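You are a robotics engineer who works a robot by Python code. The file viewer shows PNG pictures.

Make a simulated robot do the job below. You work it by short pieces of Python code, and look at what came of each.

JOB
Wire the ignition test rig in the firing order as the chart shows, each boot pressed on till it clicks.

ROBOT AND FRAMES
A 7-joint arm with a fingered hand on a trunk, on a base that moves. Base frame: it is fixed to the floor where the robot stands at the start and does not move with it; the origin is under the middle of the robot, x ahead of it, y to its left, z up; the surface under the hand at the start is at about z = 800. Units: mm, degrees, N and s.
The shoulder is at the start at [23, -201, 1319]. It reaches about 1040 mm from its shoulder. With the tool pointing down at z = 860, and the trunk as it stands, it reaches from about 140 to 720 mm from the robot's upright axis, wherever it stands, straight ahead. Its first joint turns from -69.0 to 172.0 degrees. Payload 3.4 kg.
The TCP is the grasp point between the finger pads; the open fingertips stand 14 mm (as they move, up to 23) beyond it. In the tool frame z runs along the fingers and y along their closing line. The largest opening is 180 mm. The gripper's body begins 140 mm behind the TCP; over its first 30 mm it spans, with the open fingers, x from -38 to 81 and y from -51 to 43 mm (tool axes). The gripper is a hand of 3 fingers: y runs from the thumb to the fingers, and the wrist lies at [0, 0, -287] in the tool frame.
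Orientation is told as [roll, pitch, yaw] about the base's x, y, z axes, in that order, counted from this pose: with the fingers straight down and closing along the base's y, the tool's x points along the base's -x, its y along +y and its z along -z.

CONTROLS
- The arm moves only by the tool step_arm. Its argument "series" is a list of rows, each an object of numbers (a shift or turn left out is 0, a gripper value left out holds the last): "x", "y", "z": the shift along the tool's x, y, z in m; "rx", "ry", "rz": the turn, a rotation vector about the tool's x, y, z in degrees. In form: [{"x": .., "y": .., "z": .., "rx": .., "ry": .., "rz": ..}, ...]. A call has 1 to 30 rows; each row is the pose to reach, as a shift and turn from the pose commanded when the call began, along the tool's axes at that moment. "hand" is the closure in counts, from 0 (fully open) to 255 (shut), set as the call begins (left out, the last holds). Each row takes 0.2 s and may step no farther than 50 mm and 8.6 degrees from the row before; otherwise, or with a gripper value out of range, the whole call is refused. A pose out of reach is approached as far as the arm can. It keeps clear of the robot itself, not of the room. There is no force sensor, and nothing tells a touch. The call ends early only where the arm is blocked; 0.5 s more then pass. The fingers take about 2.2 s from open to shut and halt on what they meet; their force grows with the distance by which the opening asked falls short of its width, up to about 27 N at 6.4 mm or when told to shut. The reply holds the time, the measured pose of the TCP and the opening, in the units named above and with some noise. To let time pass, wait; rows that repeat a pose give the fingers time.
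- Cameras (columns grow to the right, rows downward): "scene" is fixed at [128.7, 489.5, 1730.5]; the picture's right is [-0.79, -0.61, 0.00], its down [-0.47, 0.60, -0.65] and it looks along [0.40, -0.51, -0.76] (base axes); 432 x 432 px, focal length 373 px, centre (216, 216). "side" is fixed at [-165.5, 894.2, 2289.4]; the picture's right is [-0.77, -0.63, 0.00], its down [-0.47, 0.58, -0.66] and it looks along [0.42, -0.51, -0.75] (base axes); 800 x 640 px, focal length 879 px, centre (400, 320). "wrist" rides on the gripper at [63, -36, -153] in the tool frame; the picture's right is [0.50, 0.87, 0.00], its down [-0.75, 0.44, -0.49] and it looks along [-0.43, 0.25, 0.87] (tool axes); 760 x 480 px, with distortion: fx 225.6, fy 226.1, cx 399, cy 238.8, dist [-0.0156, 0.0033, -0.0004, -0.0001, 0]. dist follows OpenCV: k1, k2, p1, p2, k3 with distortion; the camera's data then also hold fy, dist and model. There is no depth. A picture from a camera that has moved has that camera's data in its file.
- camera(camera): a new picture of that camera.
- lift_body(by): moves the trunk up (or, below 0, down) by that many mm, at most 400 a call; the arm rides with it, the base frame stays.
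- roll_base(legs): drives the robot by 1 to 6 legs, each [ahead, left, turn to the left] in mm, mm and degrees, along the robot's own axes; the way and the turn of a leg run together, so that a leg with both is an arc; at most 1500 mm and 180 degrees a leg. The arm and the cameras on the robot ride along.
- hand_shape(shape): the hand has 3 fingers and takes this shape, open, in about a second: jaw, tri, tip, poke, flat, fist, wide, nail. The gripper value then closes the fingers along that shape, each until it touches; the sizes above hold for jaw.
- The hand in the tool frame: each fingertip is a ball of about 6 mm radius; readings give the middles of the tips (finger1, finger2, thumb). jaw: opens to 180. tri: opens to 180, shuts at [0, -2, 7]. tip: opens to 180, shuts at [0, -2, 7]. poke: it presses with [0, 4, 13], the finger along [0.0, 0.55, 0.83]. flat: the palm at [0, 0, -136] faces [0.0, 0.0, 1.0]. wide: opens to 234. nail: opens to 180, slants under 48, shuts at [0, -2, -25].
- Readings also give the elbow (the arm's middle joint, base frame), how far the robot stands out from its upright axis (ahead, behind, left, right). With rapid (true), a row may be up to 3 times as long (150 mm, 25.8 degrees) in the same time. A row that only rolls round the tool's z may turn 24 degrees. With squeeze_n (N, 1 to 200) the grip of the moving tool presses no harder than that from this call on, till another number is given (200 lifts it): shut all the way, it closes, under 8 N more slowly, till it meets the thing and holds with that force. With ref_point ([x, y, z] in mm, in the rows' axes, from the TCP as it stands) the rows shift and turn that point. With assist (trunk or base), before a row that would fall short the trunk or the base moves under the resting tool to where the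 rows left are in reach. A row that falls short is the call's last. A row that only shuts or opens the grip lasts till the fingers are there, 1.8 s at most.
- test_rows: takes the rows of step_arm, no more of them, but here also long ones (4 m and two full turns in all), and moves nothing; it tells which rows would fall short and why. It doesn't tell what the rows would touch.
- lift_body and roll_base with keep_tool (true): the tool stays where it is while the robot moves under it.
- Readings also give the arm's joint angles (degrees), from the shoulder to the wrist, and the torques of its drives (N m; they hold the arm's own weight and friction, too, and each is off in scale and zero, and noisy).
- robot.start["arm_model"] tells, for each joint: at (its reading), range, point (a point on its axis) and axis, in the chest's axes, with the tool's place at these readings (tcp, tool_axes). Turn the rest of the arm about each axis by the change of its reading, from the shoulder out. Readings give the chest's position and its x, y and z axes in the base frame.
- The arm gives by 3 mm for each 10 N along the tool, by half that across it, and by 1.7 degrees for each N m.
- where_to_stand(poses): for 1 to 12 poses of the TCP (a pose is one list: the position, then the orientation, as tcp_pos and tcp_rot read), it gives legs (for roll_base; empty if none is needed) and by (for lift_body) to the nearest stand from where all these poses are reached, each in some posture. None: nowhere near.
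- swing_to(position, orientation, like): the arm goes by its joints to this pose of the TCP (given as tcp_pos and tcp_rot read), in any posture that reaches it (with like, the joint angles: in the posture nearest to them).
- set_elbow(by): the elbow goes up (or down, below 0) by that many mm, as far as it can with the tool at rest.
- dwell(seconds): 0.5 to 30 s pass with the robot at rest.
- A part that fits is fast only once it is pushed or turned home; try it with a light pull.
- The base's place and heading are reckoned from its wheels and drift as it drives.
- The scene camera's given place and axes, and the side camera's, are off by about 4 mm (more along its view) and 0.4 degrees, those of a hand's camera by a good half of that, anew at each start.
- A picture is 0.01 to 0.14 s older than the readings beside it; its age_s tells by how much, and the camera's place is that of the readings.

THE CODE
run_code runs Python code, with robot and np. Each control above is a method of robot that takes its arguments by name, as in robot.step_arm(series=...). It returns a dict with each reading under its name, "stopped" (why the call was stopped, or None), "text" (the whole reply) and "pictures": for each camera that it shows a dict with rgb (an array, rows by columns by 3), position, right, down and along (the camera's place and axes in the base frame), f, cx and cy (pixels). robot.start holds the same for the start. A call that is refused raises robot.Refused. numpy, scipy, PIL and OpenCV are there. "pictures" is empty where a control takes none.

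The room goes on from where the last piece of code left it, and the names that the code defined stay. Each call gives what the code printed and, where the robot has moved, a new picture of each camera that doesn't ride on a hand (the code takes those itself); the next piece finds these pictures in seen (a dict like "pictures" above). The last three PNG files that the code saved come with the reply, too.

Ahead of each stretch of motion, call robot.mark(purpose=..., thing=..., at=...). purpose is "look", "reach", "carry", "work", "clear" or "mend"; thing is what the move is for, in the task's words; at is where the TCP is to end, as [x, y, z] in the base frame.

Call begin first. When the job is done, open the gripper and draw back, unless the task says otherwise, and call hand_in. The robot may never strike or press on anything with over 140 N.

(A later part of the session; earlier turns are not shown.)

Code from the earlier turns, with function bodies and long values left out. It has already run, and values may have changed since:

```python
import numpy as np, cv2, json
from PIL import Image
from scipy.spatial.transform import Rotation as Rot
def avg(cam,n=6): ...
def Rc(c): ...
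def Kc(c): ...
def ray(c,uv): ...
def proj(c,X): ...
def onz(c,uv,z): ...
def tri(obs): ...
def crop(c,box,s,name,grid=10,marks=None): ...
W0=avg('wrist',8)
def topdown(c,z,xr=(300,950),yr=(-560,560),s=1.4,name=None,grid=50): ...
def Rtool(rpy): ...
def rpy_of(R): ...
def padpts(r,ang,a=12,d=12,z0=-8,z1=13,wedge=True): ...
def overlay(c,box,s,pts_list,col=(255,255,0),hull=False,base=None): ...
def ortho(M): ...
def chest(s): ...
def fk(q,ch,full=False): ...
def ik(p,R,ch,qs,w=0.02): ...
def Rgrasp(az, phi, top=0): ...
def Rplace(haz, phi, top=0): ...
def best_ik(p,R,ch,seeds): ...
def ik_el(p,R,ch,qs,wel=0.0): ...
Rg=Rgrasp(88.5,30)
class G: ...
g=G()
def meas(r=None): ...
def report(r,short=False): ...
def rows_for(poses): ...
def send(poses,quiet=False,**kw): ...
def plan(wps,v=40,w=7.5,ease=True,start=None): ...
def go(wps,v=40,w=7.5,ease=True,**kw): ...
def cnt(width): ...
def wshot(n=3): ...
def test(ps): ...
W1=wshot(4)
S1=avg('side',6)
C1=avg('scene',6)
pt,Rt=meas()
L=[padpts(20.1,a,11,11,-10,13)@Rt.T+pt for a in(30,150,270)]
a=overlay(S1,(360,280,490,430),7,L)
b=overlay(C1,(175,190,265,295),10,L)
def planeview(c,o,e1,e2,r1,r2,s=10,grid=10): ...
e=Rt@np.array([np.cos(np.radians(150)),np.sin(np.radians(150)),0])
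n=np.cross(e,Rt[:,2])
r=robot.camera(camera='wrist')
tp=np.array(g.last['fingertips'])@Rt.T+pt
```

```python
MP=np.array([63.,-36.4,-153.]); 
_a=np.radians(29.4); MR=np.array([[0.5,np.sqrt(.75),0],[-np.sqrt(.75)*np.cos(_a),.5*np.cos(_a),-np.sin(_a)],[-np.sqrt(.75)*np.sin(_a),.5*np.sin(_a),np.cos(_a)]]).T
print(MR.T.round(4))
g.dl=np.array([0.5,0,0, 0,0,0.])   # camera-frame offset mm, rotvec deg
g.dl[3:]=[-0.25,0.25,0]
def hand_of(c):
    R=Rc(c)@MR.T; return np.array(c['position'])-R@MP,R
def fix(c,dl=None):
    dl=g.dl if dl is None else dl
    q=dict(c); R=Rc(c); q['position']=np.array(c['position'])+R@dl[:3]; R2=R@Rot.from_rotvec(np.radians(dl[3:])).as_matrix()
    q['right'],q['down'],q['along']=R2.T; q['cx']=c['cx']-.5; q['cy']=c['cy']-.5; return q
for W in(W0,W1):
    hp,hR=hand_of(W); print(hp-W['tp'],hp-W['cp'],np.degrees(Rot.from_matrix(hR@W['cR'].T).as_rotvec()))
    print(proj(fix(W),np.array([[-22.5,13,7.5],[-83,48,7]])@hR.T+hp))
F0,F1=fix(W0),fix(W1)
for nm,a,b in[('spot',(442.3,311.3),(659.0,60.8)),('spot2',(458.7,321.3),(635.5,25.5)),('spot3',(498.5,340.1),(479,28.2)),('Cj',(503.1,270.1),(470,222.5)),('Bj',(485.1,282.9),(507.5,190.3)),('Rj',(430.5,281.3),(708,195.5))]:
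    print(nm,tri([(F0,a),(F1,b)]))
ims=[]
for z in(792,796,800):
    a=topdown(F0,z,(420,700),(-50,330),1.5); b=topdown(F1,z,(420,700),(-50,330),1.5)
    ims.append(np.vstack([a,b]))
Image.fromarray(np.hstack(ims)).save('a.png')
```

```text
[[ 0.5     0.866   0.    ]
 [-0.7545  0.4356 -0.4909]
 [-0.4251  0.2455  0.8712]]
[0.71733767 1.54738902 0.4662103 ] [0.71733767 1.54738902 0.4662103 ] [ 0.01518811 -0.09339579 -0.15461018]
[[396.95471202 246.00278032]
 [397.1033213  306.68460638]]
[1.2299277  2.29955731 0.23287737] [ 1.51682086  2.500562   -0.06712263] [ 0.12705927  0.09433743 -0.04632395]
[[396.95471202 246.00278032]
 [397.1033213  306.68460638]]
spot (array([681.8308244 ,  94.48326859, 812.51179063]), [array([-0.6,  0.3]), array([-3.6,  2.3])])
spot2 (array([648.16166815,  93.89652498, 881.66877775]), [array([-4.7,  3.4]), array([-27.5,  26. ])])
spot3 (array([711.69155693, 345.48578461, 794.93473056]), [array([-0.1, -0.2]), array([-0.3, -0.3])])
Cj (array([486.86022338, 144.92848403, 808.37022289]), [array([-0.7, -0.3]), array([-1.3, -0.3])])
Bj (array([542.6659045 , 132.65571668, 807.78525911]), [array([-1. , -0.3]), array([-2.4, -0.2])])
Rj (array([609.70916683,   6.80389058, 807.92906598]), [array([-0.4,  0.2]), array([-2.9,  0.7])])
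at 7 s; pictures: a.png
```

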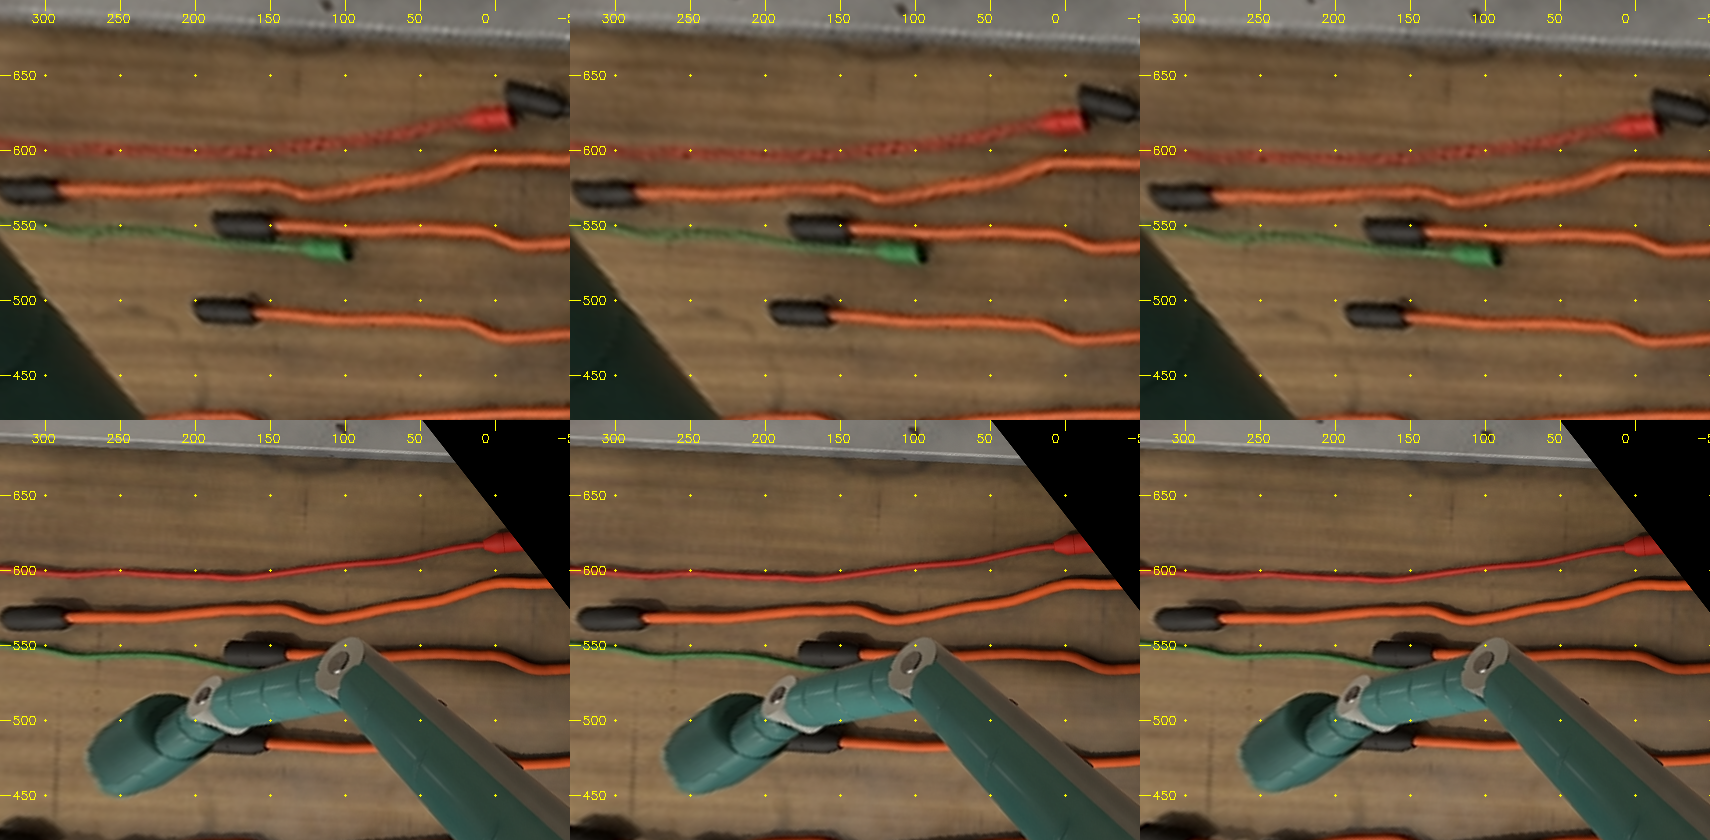

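```python
def pp(L,x0,y0,s,ox=0): return np.array([[x0+(a-ox)/s-.5,y0+b/s-.5] for a,b in L])
O={}
O[1,1]=pp([(697,661),(725,668),(775,698),(805,735),(818,775),(821,850),(820,935),(812,958),(670,668),(625,695),(590,735),(570,790),(566,860),(568,935),(580,958)],320,165,9)
O[1,0]=pp([(891,305),(897,345),(920,378),(990,414),(1040,421),(902,245),(915,200),(940,165),(1010,131),(1100,113),(1160,108),(1205,119),(1245,155),(1258,183)],320,165,9)
O[1,2]=pp([(487,310),(483,340),(455,375),(380,410),(320,435),(478,260),(465,210),(435,172),(385,146),(340,137),(260,140),(200,148),(145,178),(112,220),(100,262)],320,165,9)
O[0,2]=pp([(497,290),(490,245),(465,190),(420,145),(360,120),(290,112),(230,125),(150,165),(105,215),(90,275),(97,320),(120,355),(490,320),(470,355)],220,115,8)
O[0,0]=pp([(1077,290),(1085,235),(1115,170),(1160,128),(1220,102),(1280,96),(1350,108),(1430,140),(1480,190),(1498,245),(1495,290),(1085,330),(1110,365),(1170,412)],500,115,8,1000)
O[0,1]=pp([(785,159),(810,168),(850,200),(872,235),(880,290),(880,340),(870,385),(760,167),(720,195),(692,232),(683,300),(682,360),(695,395)],375,280,8,600)
prof=np.array([(187,1000),(195,1025),(225,1052),(270,1066),(310,1055),(350,1015),(377,972),(365,945),(205,975),(240,935)])/6+np.array([-10,-150])
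N=600; ii=np.arange(N)+.5; ph=np.arccos(1-2*ii/N); th=np.pi*(1+5**.5)*ii; SPH=np.c_[np.cos(th)*np.sin(ph),np.sin(th)*np.sin(ph),np.cos(ph)]
def padlocal(s):
    rb,n0,rn,rt,a0,a1,f,f2=s; D=SPH  # axes: n (outward), t, a (toward tip)
    b=D*rb; cap=np.c_[D[:,:2]/np.linalg.norm(D[:,:2],axis=1)[:,None]*rb,np.full(N,a0+2)][::6]
    ff=np.where(D[:,2]>0,f,f2); k=np.sqrt(((rn-ff)*D[:,0])**2+((rt-ff)*D[:,1])**2)
    c=np.c_[n0+(rn-ff)**2*D[:,0]/k,(rt-ff)**2*D[:,1]/k,np.where(D[:,2]>0,a1-ff,a0+ff)]+D*ff[:,None]
    return np.vstack([b,cap,c])
def padtool(s,rad,z,slant,i):
    L=padlocal(s); ang=np.radians([30,150,270][i]); e=np.array([np.cos(ang),np.sin(ang),0]); t=np.array([-e[1],e[0],0]); k=np.array([0,0,1.])
    c_,s_=np.cos(np.radians(slant)),np.sin(np.radians(slant)); n=e*c_+k*s_; a=-e*s_+k*c_
    return e*rad+k*z+L[:,:1]*n+L[:,1:2]*t+L[:,2:]*a
camT=dict(position=MP,right=MR[:,0],down=MR[:,1],along=MR[:,2],f=W0['f'],fy=W0['fy'],cx=W0['cx'],cy=W0['cy'],dist=W0['dist'])
def sdist(P2,pts):
    h=cv2.convexHull((P2*50).astype(np.float32)); return np.array([cv2.pointPolygonTest(h,(float(a*50),float(b*50)),True)/50 for a,b in pts])
def res(x):
    s=x[:8]; sl=x[8:10]; c=fix(camT,x[10:16]); out=[]
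    for (v,i),pts in O.items():
        out.append(sdist(proj(c,padtool(s,[96,26.2][v],[6.8,7.6][v],sl[v],i)),pts))
    Pp=padtool(s,26.2,7.6,sl[1],2); out.append(0.5*sdist(np.c_[-Pp[:,1],Pp[:,2]]+x[16:18],prof))
    out.append(x[10:13]/2*.3); out.append(x[13:16]/.25*.3); out.append([(sl[1]-43)*.2])
    return np.concatenate(out)
x0=np.array([6.3,6,10,12,-18,5,4,2, 0,43, .5,0,0,-.2,.2,0, 1.5,7.])
def lsq(f,x0,step,it=15):
    x=x0.copy(); lam=1e-2; r=f(x)
    for k in range(it):
        J=np.array([(f(x+np.eye(len(x))[j]*step[j])-f(x-np.eye(len(x))[j]*step[j]))/2 for j in range(len(x))]).T
        for _ in range(8):
            d=-np.linalg.solve(J.T@J+lam*np.eye(len(x))*np.mean(np.diag(J.T@J))*0.01,J.T@r)*step; r2=f(x+d)
            if r2@r2<r@r: x=x+d;r=r2;lam/=3;break
            lam*=5
        else: break
    return x,r
x,r_=lsq(res,x0,np.array([.1]*8+[.3,.3]+[.1]*3+[.03]*3+[.1,.1]))
print(x.round(2),np.sqrt(np.mean(r_**2))); PS=x[:8]; xfit=x
for rad,sl in[(26.2,x[9]),(15.5,x[9]+5)]:
    Pp=padtool(PS,rad,7.6,sl,0); print('front',Pp[:,2].max(),[(ph_,(Pp@[0,np.cos(np.radians(ph_)),np.sin(np.radians(ph_))]).max().round(1)) for ph_ in(10,20,30,45,60)])
import matplotlib; matplotlib.use('Agg'); import matplotlib.pyplot as plt
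fig,ax=plt.subplots(2,3,figsize=(15,10))
for j,phi in enumerate((15,30,50)):
    d=np.array([0,np.cos(np.radians(phi)),np.sin(np.radians(phi))]); m=np.array([0,-d[2],d[1]])
    Ps=[padtool(PS,r0,7.6,x[9]+5,i) for i,r0 in enumerate((16,16,12.8))]; low=(Ps[0]@d).max()
    for Pp in Ps:
        for row,A in((0,np.c_[Pp[:,0],low-Pp@d]),(1,np.c_[Pp@m,low-Pp@d])):
            h=cv2.convexHull(A.astype(np.float32))[:,0]; ax[row,j].fill(h[:,0],h[:,1],alpha=.4)
    k=np.argsort(Ps[0][:,0])[:15]; ax[1,j].plot(Ps[0][k]@m,low-Ps[0][k]@d,'k.')
    ax[0,j].add_patch(plt.Circle((0,8),8,fill=False)); ax[0,j].add_patch(plt.Circle((0,6),6,fill=False,color='r'))
    for row in(0,1): ax[row,j].set_aspect('equal'); ax[row,j].grid(); ax[row,j].set_title(f'{phi} tcp h {low:.1f}')
plt.savefig('a.png',dpi=90); plt.close()
```

```text
[  5.99   4.78  11.28  11.54 -22.82  -1.43  -0.33   5.28  -6.06  36.8
   2.57   1.87   1.11  -0.06  -0.32   0.28   1.51  11.58] 0.6250499762302761
front 16.32182279875434 [(10, np.float64(30.7)), (20, np.float64(29.3)), (30, np.float64(29.6)), (45, np.float64(28.4)), (60, np.float64(25.5))]
front 17.46805335918577 [(10, np.float64(26.1)), (20, np.float64(25.1)), (30, np.float64(25.2)), (45, np.float64(25.0)), (60, np.float64(23.6))]
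Traceback (most recent call last):
  File "code18", line 47, in <module>
    import matplotlib; matplotlib.use('Agg'); import matplotlib.pyplot as plt
    ^^^^^^^^^^^^^^^^^
ModuleNotFoundError: No module named 'matplotlib'
at 7 s; pictures: none, as the robot has not moved
```

```python
def padlocal(s):
    rb,n0,rn,rt,a0,a1,f,f2,bn,ba=s; D=SPH; f=abs(f); f2=abs(f2)
    b=D*rb+[bn,0,ba]; cap=np.c_[D[:,:2]/np.linalg.norm(D[:,:2],axis=1)[:,None]*rb+[bn,0],np.full(N,a0+2)][::6]
    ff=np.where(D[:,2]>0,f,f2); k=np.sqrt(((rn-ff)*D[:,0])**2+((rt-ff)*D[:,1])**2)
    c=np.c_[n0+(rn-ff)**2*D[:,0]/k,(rt-ff)**2*D[:,1]/k,np.where(D[:,2]>0,a1-ff,a0+ff)]+D*ff[:,None]
    return np.vstack([b,cap,c])
def res(x):
    s=x[:10]; sl=x[10:12]; c=fix(camT,x[12:18]); out=[]
    for (v,i),pts in O.items():
        out.append(sdist(proj(c,padtool(s,[96,26.2][v],[6.8,7.6][v],sl[v],i)),pts))
    Pp=padtool(s,26.2,7.6,sl[1],2); out.append(0.7*sdist(np.c_[-Pp[:,1],Pp[:,2]]+x[18:20],prof))
    out.append(x[12:15]/2*.6); out.append(x[15:18]/.25*.6); out.append([(sl[1]-44)*.4,sl[0]*.3,(x[19]-6)*.2])
    return np.concatenate(out)
x0=np.array([5,6,10,12,-18,5,4,2,-1,2, 0,44, .5,0,0,-.2,.2,0, 1.5,7.])
x,r_=lsq(res,x0,np.array([.1]*10+[.3,.3]+[.1]*3+[.03]*3+[.1,.1]),25)
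print(x.round(2),np.sqrt(np.mean(r_**2))); PS=x[:10]; xfit=x
for rad,sl in[(96,x[10]),(26.2,x[11]),(15.5,x[11]+5)]:
    Pp=padtool(PS,rad,7.6,sl,0); print('front',Pp[:,2].max(),[(ph_,float((Pp@[0,np.cos(np.radians(ph_)),np.sin(np.radians(ph_))]).max().round(1))) for ph_ in(10,20,30,45,60)])
cT=fix(camT,x[12:18]); cT['rgb']=W1['rgb']
Image.fromarray(overlay(cT,(320,165,480,290),8,[padtool(PS,26.2,7.6,x[11],i) for i in range(3)],hull=True)).save('b.png')
im=np.full((900,1500,3),255,np.uint8); sc=6
for j,phi in enumerate((15,30,50)):
    d=np.array([0,np.cos(np.radians(phi)),np.sin(np.radians(phi))]); m=np.array([0,-d[2],d[1]])
    Ps=[padtool(PS,r0,7.6,x[11]+5,i) for i,r0 in enumerate((16,16,12.8))]; low=(Ps[0]@d).max()
    T=lambda A,row:(np.c_[250+500*j+A[:,0]*sc,420+450*row-A[:,1]*sc]).astype(np.int32)
    for gx in range(-40,41,10):
        for gy in range(0,61,10):
            for row in(0,1): cv2.circle(im,tuple(int(v) for v in T(np.array([[gx,gy]]),row)[0]),2,(150,150,150) if gx else (0,0,0),-1)
    for Pp,col in zip(Ps,[(255,0,0),(0,150,0),(0,0,255)]):
        for row,A in((0,np.c_[Pp[:,0],low-Pp@d]),(1,np.c_[Pp@m,low-Pp@d])): cv2.polylines(im,[cv2.convexHull(T(A,row))],True,col,1)
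    k=np.argsort(Ps[0][:,0])[:25]
    for p_ in T(np.c_[Ps[0][k]@m,low-Ps[0][k]@d],1): cv2.circle(im,(int(p_[0]),int(p_[1])),2,(0,0,0),-1)
    for rr in(8,6): cv2.circle(im,(250+500*j,420-rr*sc),rr*sc,(0,0,0),1)
    cv2.putText(im,f'{phi} tcp h {low:.1f}',(500*j+20,20),0,.6,(0,0,0),1)
Image.fromarray(im).save('a.png')
```

```text
[  7.1    3.51  11.04  11.71 -25.3   -0.53   2.19   8.77  -0.07  -1.7
  -1.41  41.63   2.19   1.92   1.74  -0.1   -0.21   0.3    1.67  12.11] 0.6738700259184017
front 12.979260327436078 [(10, 61.2), (20, 59.3), (30, 55.7), (45, 47.3), (60, 36.2)]
front 15.943082161443844 [(10, 30.7), (20, 29.3), (30, 28.6), (45, 27.3), (60, 24.6)]
front 16.89464887813026 [(10, 26.0), (20, 25.1), (30, 24.2), (45, 23.9), (60, 22.5)]
at 7 s; pictures: b.png, a.png
```

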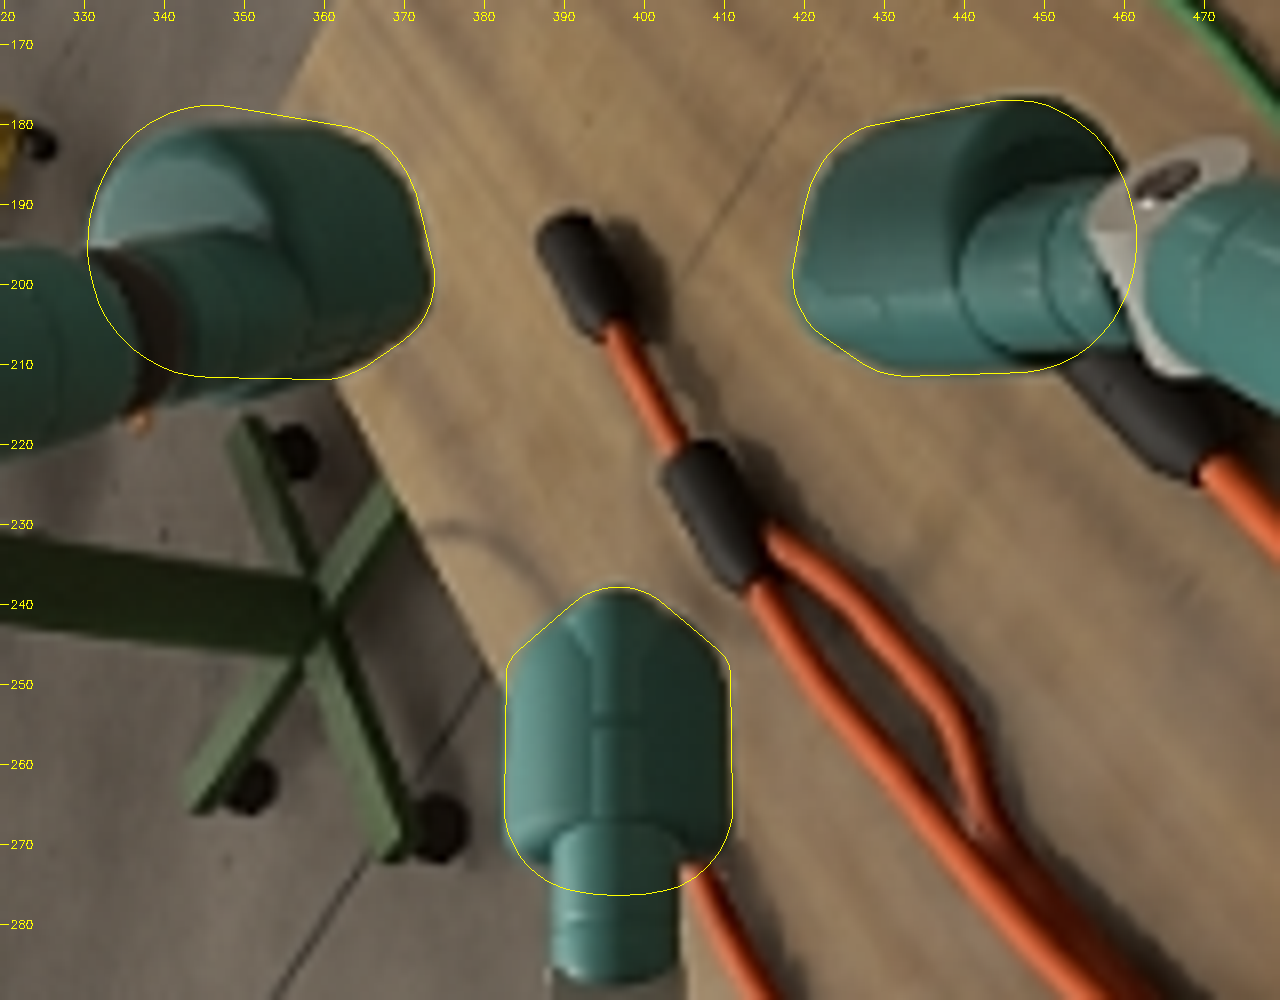

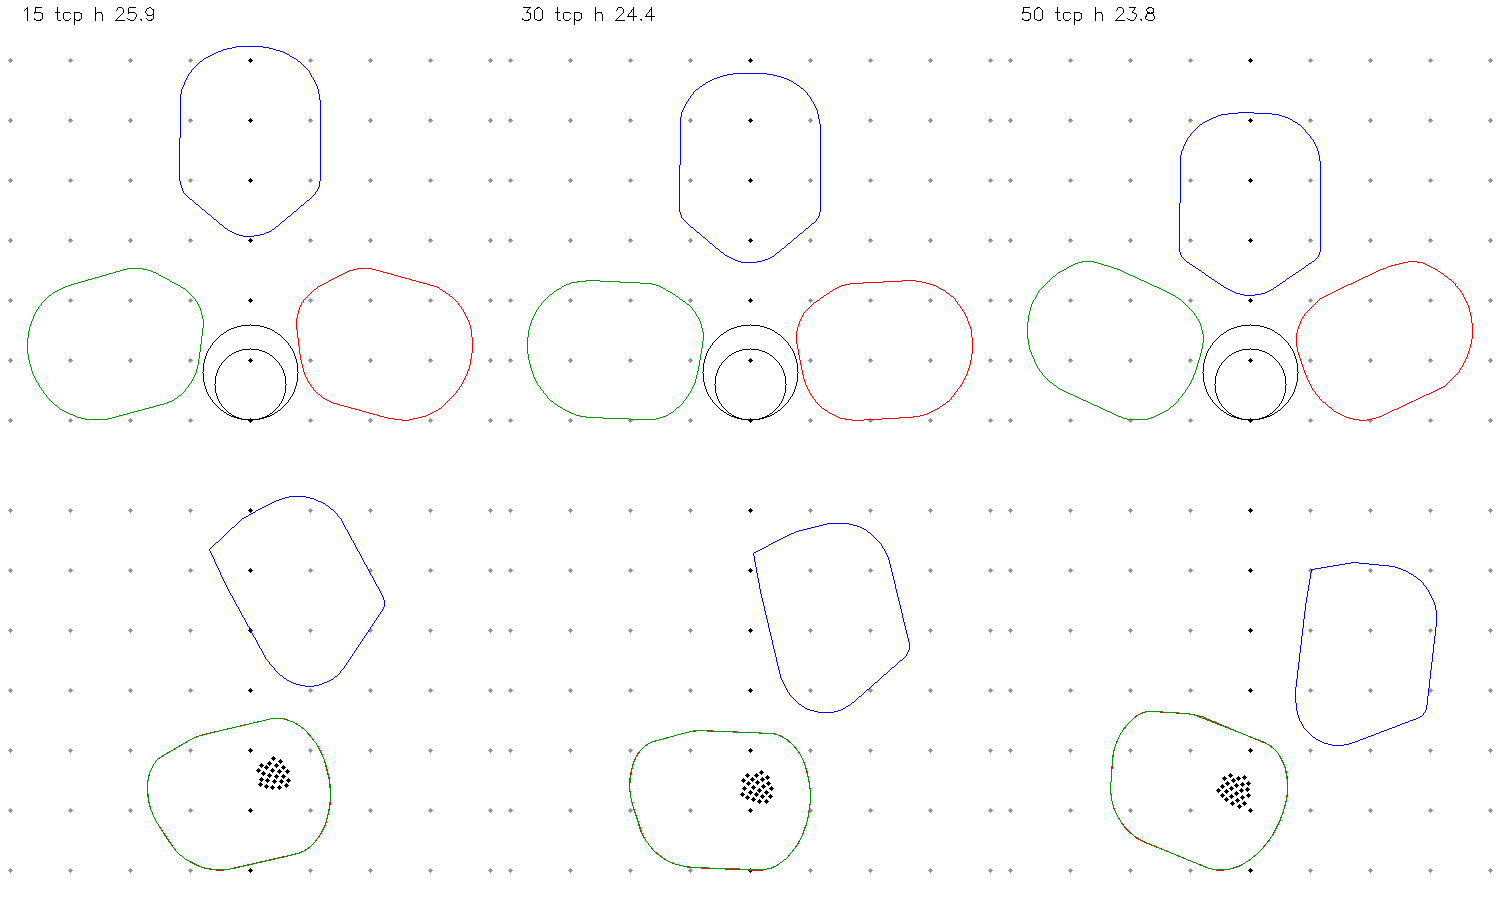

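```python
robot.mark(purpose='reach',thing='left boot of the middle orange lead',at=[486,162,826])
go([(np.array([485.5,142,850.]),Rg)],hand=cnt(34))
W2=wshot(4); F2=fix(W2)
hp,hR=hand_of(W2); print(hp-W2['tp'],hp-W2['cp'],np.degrees(Rot.from_matrix(hR@W2['cR'].T).as_rotvec()))
Image.fromarray(W2['rgb']).resize((1520,960),Image.BICUBIC).save('a.png')
crop(W2,(350,170,510,310),8,'b.png')
```

```text
t 8.7 pos [484.7 141.5 850.5] err [-0.8 -0.5  0.5] rot [ 0.2  0.1 -0.1] w 33.5 stop None
  q [22.6, 19.5, -39.0, 80.1, -94.7, 59.8, -74.7] tau [18.12, 0.43, 5.49, 7.63, 1.28, -0.35, 0.12] elbow [183.1, -311.1, 988.2] tips [[19.5, 11.4, 6.7], [-19.7, 11.4, 7.0], [-0.2, -22.9, 6.7]] chest [6.1, -4.2, 1318.3]
[-0.45392257  1.82865902 -1.0003249 ] [-1.25392257  1.32865902 -0.5003249 ] [0.03811035 0.1389257  0.05235814]
at 9 s; pictures: scene, side, a.png, b.png
```

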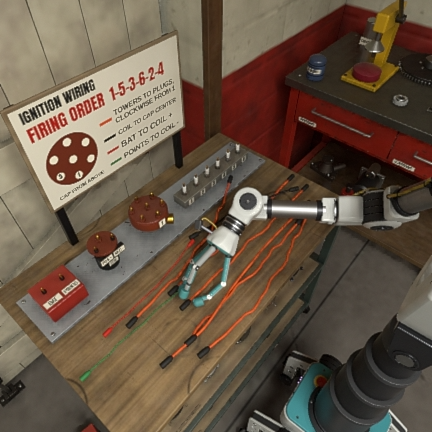

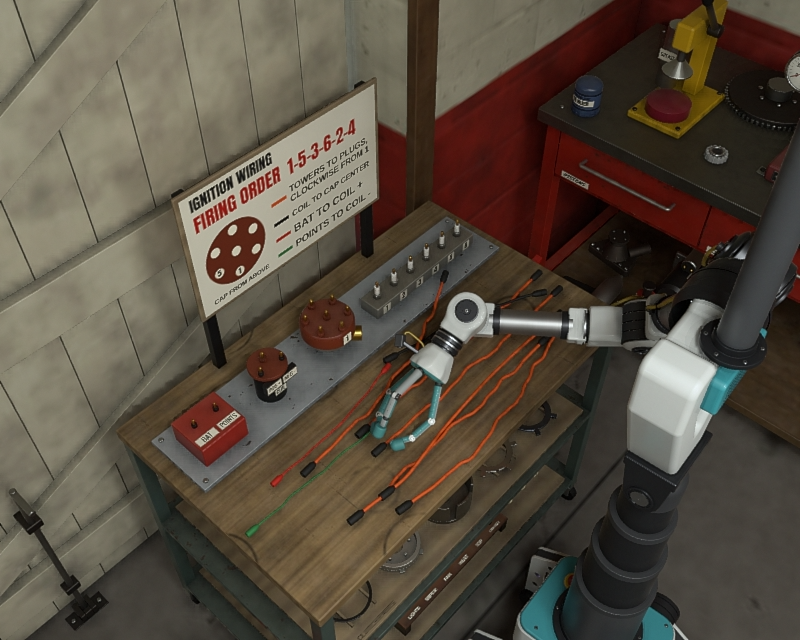

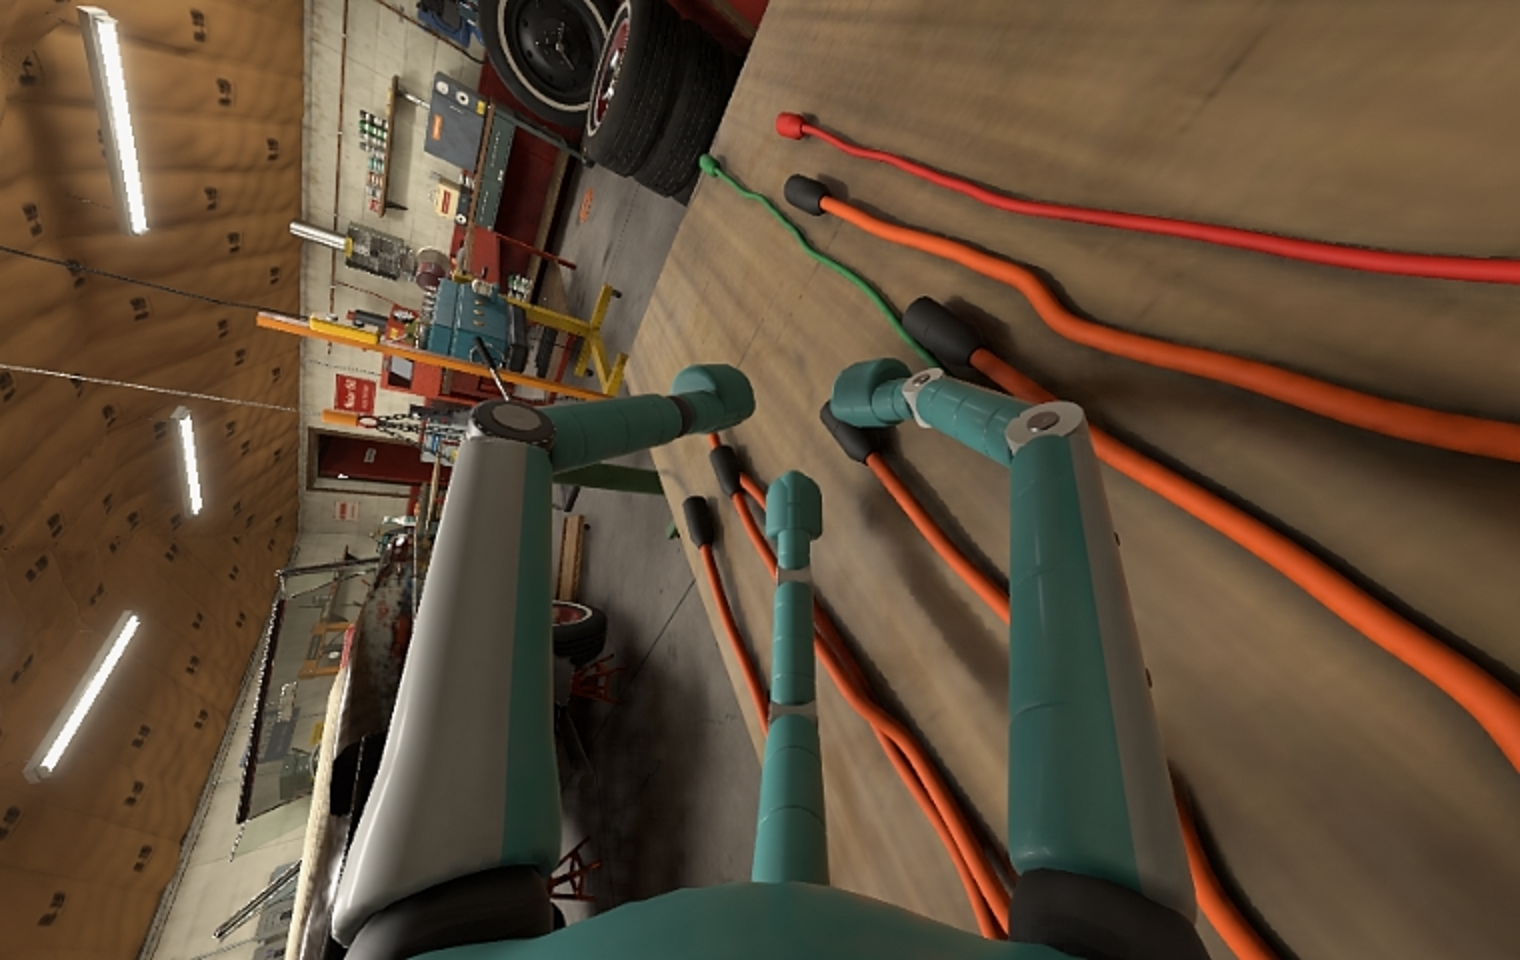

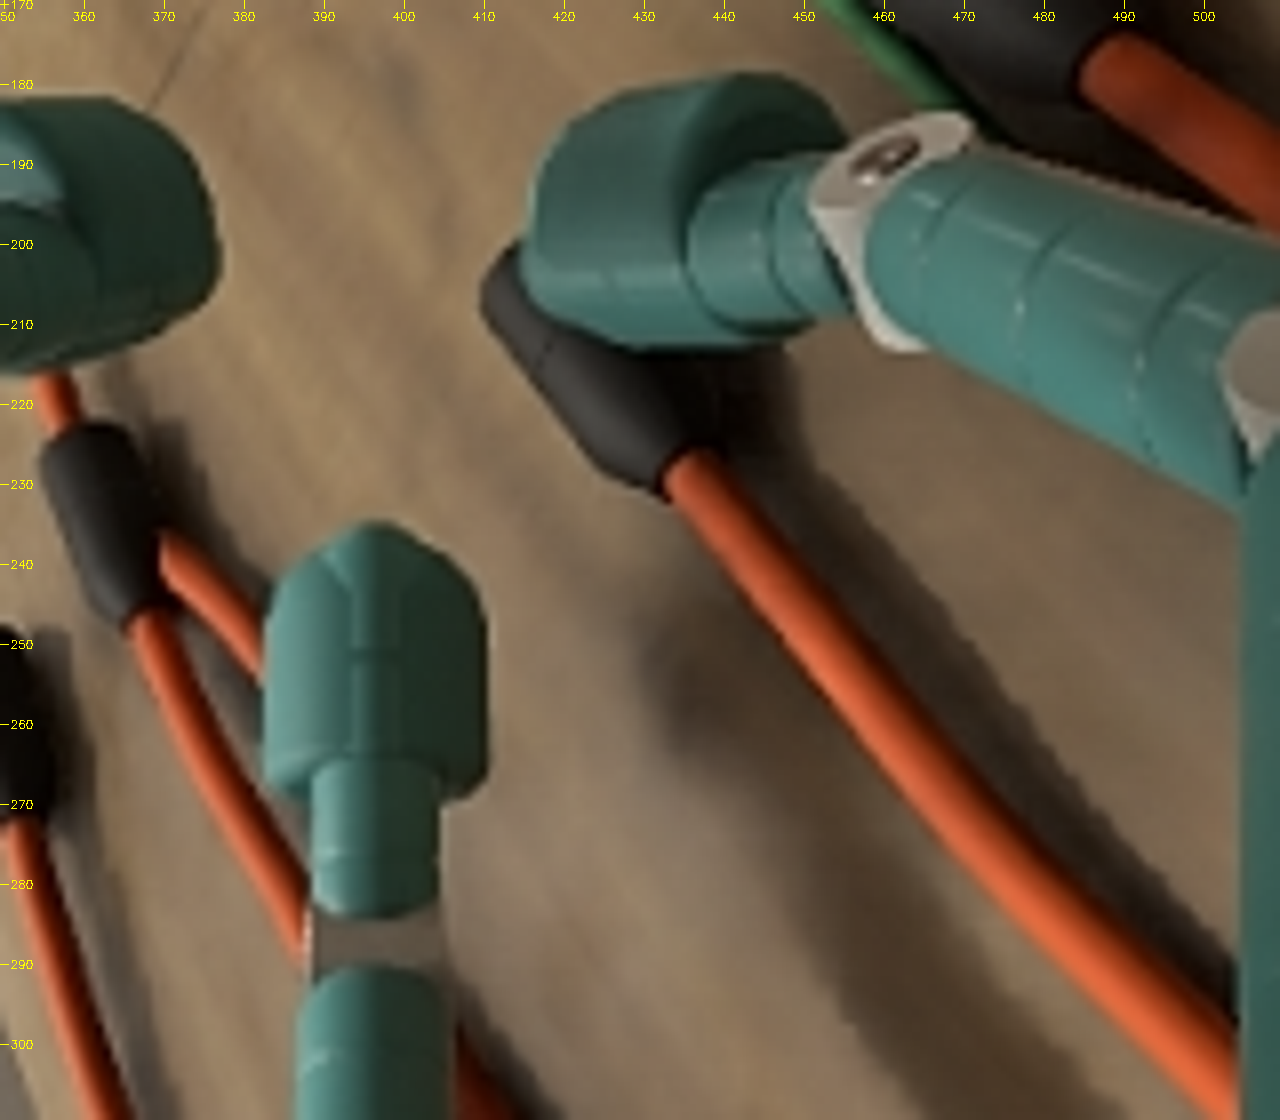

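```python
def camfrom(c,dl=None,mode='mix'):
    # camera from the arm's pose
    dl=g.dl if dl is None else dl
    p=c['tp'] if mode=='meas' else (c['tp']+c['cp'])/2
    hp,hR=hand_of(c); R=ortho(c['tR']+hR)
    if mode=='cam': p,R=hp,hR
    q=dict(c); q['position']=p+R@MP; q['right'],q['down'],q['along']=(R@MR).T; return fix(q,dl)
obs={'Cj':[(W0,(503.1,270.1)),(W1,(470.9,223.2)),(W2,(435.75,228.4))],'Bj':[(W0,(485.1,282.9)),(W1,(508.0,190.4)),(W2,(488.1,177.8))]}
for mode in('cam','meas'):
  for dl in(g.dl,xfit[12:18]):
    for k,v in obs.items():
        cs=[(camfrom(c,dl,mode),uv) for c,uv in v]; X,e=tri(cs); print(mode,dl.round(1),k,X.round(1),e,tri(cs[1:])[0].round(1),onz(*cs[2],808).round(1))
ims=[crop(W0,(470,255,530,315),8,None),crop(W1,(380,180,440,240),8,None),crop(W2,(330,210,390,270),8,None)]
ims2=[crop(W1,(420,90,480,150),8,None),crop(W2,(375,50,435,110),8,None),crop(W2,(440,135,500,195),8,None)]
Image.fromarray(np.vstack([np.hstack(ims),np.hstack(ims2)])).save('a.png')
```

```text
cam [ 0.5  0.   0.  -0.2  0.2  0. ] Cj [486.8 143.4 808.1] [array([-1.2, -0.6]), array([-1.3, -0.3]), array([-1.4, -0.8])] [488.  140.4 809.9] [487.2 141.8 808. ]
cam [ 0.5  0.   0.  -0.2  0.2  0. ] Bj [542.9 131.8 807.2] [array([-1.4, -0.5]), array([-2.,  0.]), array([-2. , -0.9])] [543.6 129.1 808.4] [543.1 129.4 808. ]
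cam [ 2.2  1.9  1.7 -0.1 -0.2  0.3] Cj [487.7 137.1 814.5] [array([-0.2, -0.2]), array([ 0.6, -0.2]), array([-1.5, -0.3])] [484.4 144.  804. ] [485.9 140.7 808. ]
cam [ 2.2  1.9  1.7 -0.1 -0.2  0.3] Bj [541.4 124.2 815.4] [array([-0.3, -0.2]), array([0.2, 0.4]), array([-1.4, -1.1])] [541.2 133.2 800.4] [541.1 127.9 808. ]
meas [ 0.5  0.   0.  -0.2  0.2  0. ] Cj [485.8 142.8 806.5] [array([-1.2, -0.6]), array([-1.5, -1. ]), array([-1.1,  0.3])] [487.3 139.2 809.2] [487.3 140.8 808. ]
meas [ 0.5  0.   0.  -0.2  0.2  0. ] Bj [542.3 131.4 805.1] [array([-1.5, -0.5]), array([-2.1, -0.9]), array([-2.2,  0.7])] [543.3 121.2 818.2] [543.6 128.2 808. ]
meas [ 2.2  1.9  1.7 -0.1 -0.2  0.3] Cj [486.6 136.4 813. ] [array([-0.2, -0.2]), array([ 0.4, -0.9]), array([-1.3,  0.8])] [483.7 142.6 803.4] [486.  139.7 808. ]
meas [ 2.2  1.9  1.7 -0.1 -0.2  0.3] Bj [540.8 123.8 813.4] [array([-0.4, -0.2]), array([ 0. , -0.5]), array([-1.5,  0.6])] [541.  124.9 810.6] [541.6 126.8 808. ]
at 9 s; pictures: a.png
```

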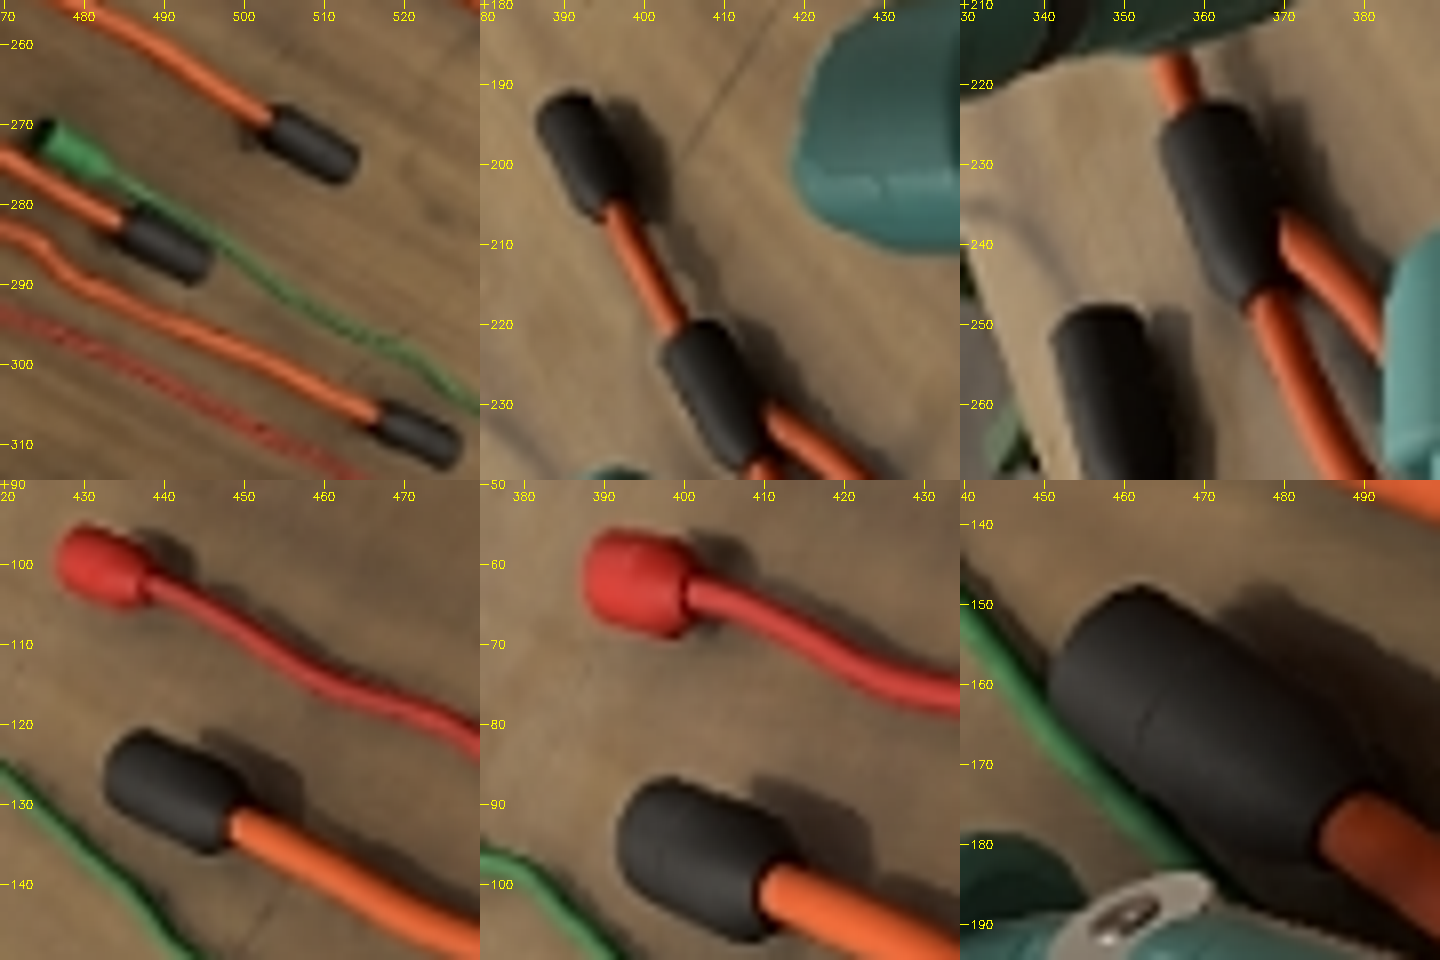

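```python
g.dl=np.array([1.5,1.0,1.0,-0.17,0.0,0.15])
def bootpts(M,d,prof,n=48):
    d=np.array(d,float); d/=np.linalg.norm(d); a=np.cross(d,[.3,.5,.81]); a/=np.linalg.norm(a); b=np.cross(d,a); t=np.linspace(0,2*np.pi,n,endpoint=False)
    ring=np.outer(np.cos(t),a)+np.outer(np.sin(t),b)
    return np.vstack([M-d*s+ring*r for s,r in prof])
c=camfrom(W2)
pts=pp([(1140,585-480),(1105,597-480),(1070,630-480),(1050,675-480),(1055,712-480),(1090,752-480),(1160,810-480),(1225,862-480),(1175,598-480),(1250,645-480),(1330,700-480)],440,135,8,960)
def f(x):
    M=np.array([x[0],x[1],808]); d=np.array([np.cos(x[2]),np.sin(x[2]),0]); B=bootpts(M,d,[(0,x[3]-.5),(1,x[3]),(x[4]*.72,x[3]),(x[4],4.6)])
    return np.r_[sdist(proj(c,B),pts),proj(c,M-d*x[4])-[488.1,177.8]]
x,r_=lsq(f,np.array([542,165,1.55,8,36.]),np.array([.1,.1,.003,.05,.1])); print(x.round(2),r_.round(1))
BIG=[(0,x[3]-.5),(1,x[3]),(x[4]*.72,x[3]),(x[4],4.6)]
J=onz(c,(435.75,228.4),808); J2=onz(c,(350+1000/8-.5,170+855/8-.5),806.5); print(J,J2)
d=np.array([np.cos(np.radians(88)),np.sin(np.radians(88)),0])
M=np.array([x[0],x[1],808]); dB=np.array([np.cos(x[2]),np.sin(x[2]),0])
Image.fromarray(overlay(c,(390,135,510,260),8,[bootpts(J+d*x[4],d,BIG),bootpts(M,dB,BIG)],hull=True)).save('a.png')
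```

```text
[543.87 162.87   1.53   8.26  35.55] [-0.2 -0.1 -0.1 -0.1  0.4  0.2 -0.1 -0.6  0.2 -0.   0.3 -0.2  0.5]
[487.17337528 140.22783985 808.        ] [483.44859995  87.60940614 806.5       ]
at 9 s; pictures: a.png
```

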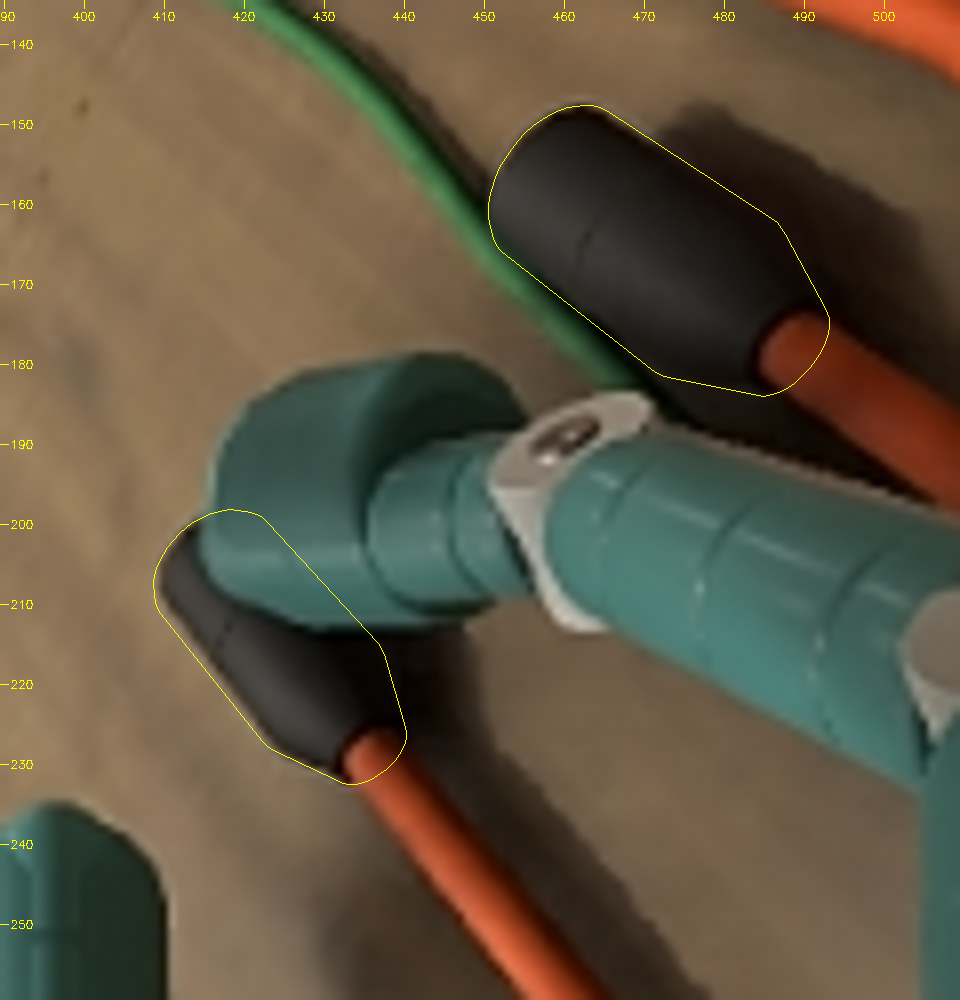

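```python
Rg=Rgrasp(87,30)
go([(np.array([487.8,156,836.]),Rg),(np.array([488,157.5,829.]),Rg)],v=14,hand=cnt(30))
W3=wshot(4); c=camfrom(W3); hp,hR=hand_of(W3); print(hp-W3['tp'])
d=np.array([np.cos(np.radians(86.5)),np.sin(np.radians(86.5)),0])
Image.fromarray(overlay(c,(350,165,490,285),9,[bootpts(J+d*35.5,d,BIG)],hull=True)).save('a.png')
```

```text
t 9.5 pos [487.9 157.9 828.9] err [-0.1  0.4 -0.1] rot [-0.1 -0.1 -0.1] w 29.5 stop None
  q [22.0, 17.3, -39.9, 77.3, -96.1, 56.8, -75.8] tau [16.61, -0.44, 5.14, 7.82, 1.25, -0.34, 0.14] elbow [183.1, -296.8, 980.4] tips [[18.5, 11.0, 7.2], [-18.1, 9.7, 7.7], [0.5, -21.9, 7.4]] chest [4.7, -4.4, 1319.4]
[0.23933666 2.52932617 0.32512633]
at 10 s; pictures: scene, side, a.png
```

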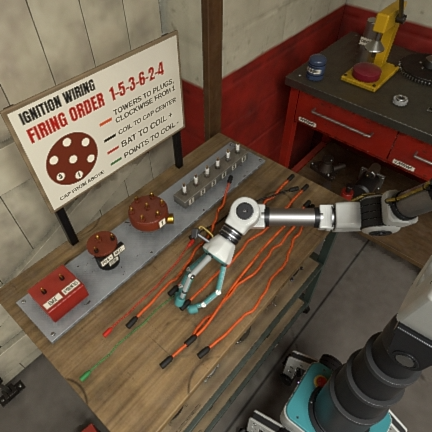

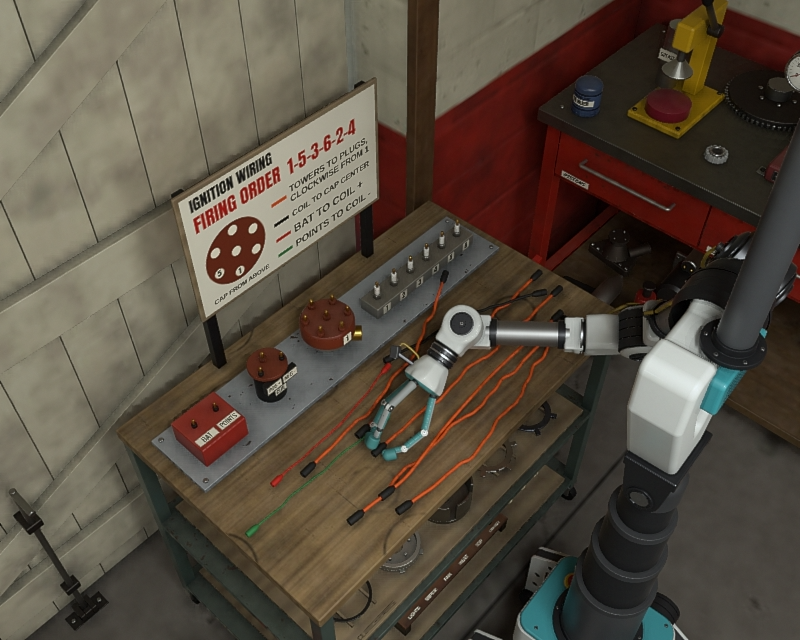

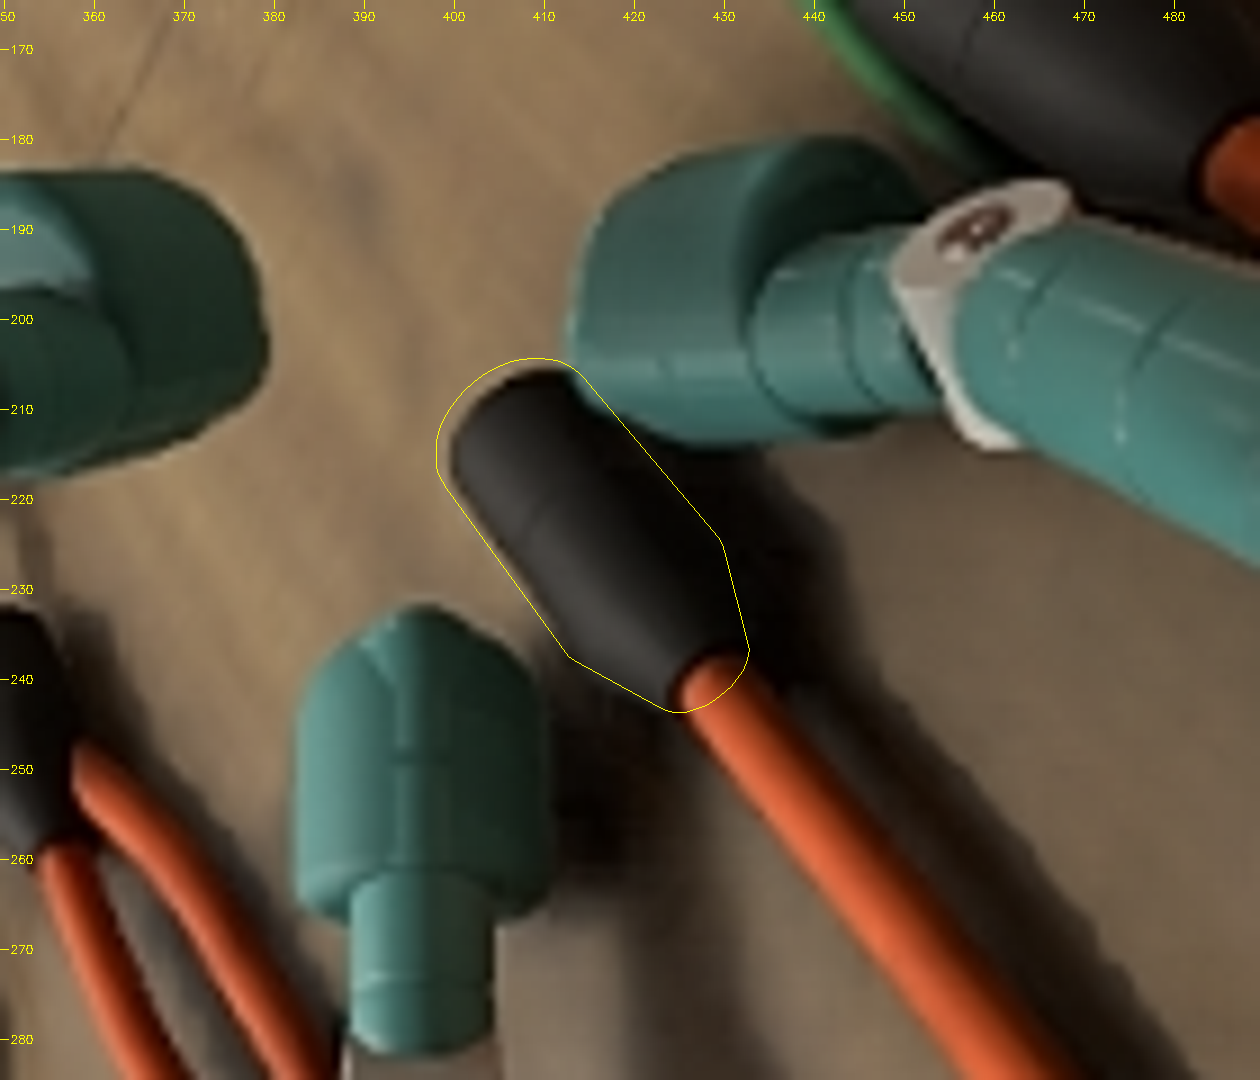

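```python
def Jv(r):
    q=np.array(r['joint angles']); p,R,pts,ax=fk(q,chest(r),True)
    return np.array([np.cross(ax[i],(p-pts[i])/1000) for i in range(7)])
tau0=np.array(g.last['joint torques']); print(Jv(g.last).round(3))
for z in(826.5,824.5,822.5):
    r=send([(np.array([488,158,z]),Rg)],quiet=True); report(r)
    dt=np.array(r['joint torques'])-tau0; print(dt.round(2))
    if abs(dt[4])+abs(dt[5])>0.35: break
```

```text
[[ 0.489  0.001  0.463]
 [ 0.132 -0.626 -0.335]
 [ 0.467 -0.24   0.265]
 [-0.094  0.214  0.456]
 [-0.021  0.075  0.237]
 [-0.28  -0.02  -0.062]
 [ 0.    -0.    -0.   ]]
t 10.3 pos [488. 159. 826.] err [ 0.   1.  -0.5] rot [-0.1 -0.1 -0.1] w 29.5 stop None
  q [21.9, 17.1, -39.9, 76.8, -96.0, 56.7, -76.3] tau [16.67, -1.3, 5.43, 7.33, 1.43, -0.33, 0.05] elbow [180.9, -293.7, 981.2] tips [[18.5, 11.0, 7.2], [-18.1, 9.7, 7.7], [0.5, -21.9, 7.4]] chest [4.7, -4.4, 1319.4]
[ 0.06 -0.86  0.29 -0.49  0.18  0.01 -0.09]
t 10.8 pos [488.5 158.2 825.5] err [0.5 0.2 1. ] rot [-0.1 -0.1 -0.1] w 29.5 stop None
  q [21.9, 17.1, -39.9, 76.6, -95.9, 56.6, -76.5] tau [17.2, -1.33, 5.26, 7.21, 1.43, -0.3, 0.04] elbow [182.8, -293.7, 981.9] tips [[18.5, 11.0, 7.2], [-18.1, 9.7, 7.7], [0.5, -21.9, 7.4]] chest [4.7, -4.4, 1319.4]
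[ 0.59 -0.89  0.12 -0.61  0.18  0.04 -0.1 ]
t 11.3 pos [487.9 159.1 822.2] err [-0.1  1.1 -0.3] rot [-0.1 -0.1 -0.1] w 29.5 stop None
  q [21.9, 16.9, -40.0, 76.3, -95.9, 56.5, -76.8] tau [16.64, -1.44, 5.11, 7.43, 1.31, -0.32, 0.04] elbow [183.8, -294.7, 983.2] tips [[19.2, 9.9, 6.8], [-18.1, 9.7, 7.7], [0.5, -21.9, 7.4]] chest [4.7, -4.4, 1319.4]
[ 0.03 -1.   -0.03 -0.39  0.06  0.02 -0.1 ]
at 11 s; pictures: scene, side
```

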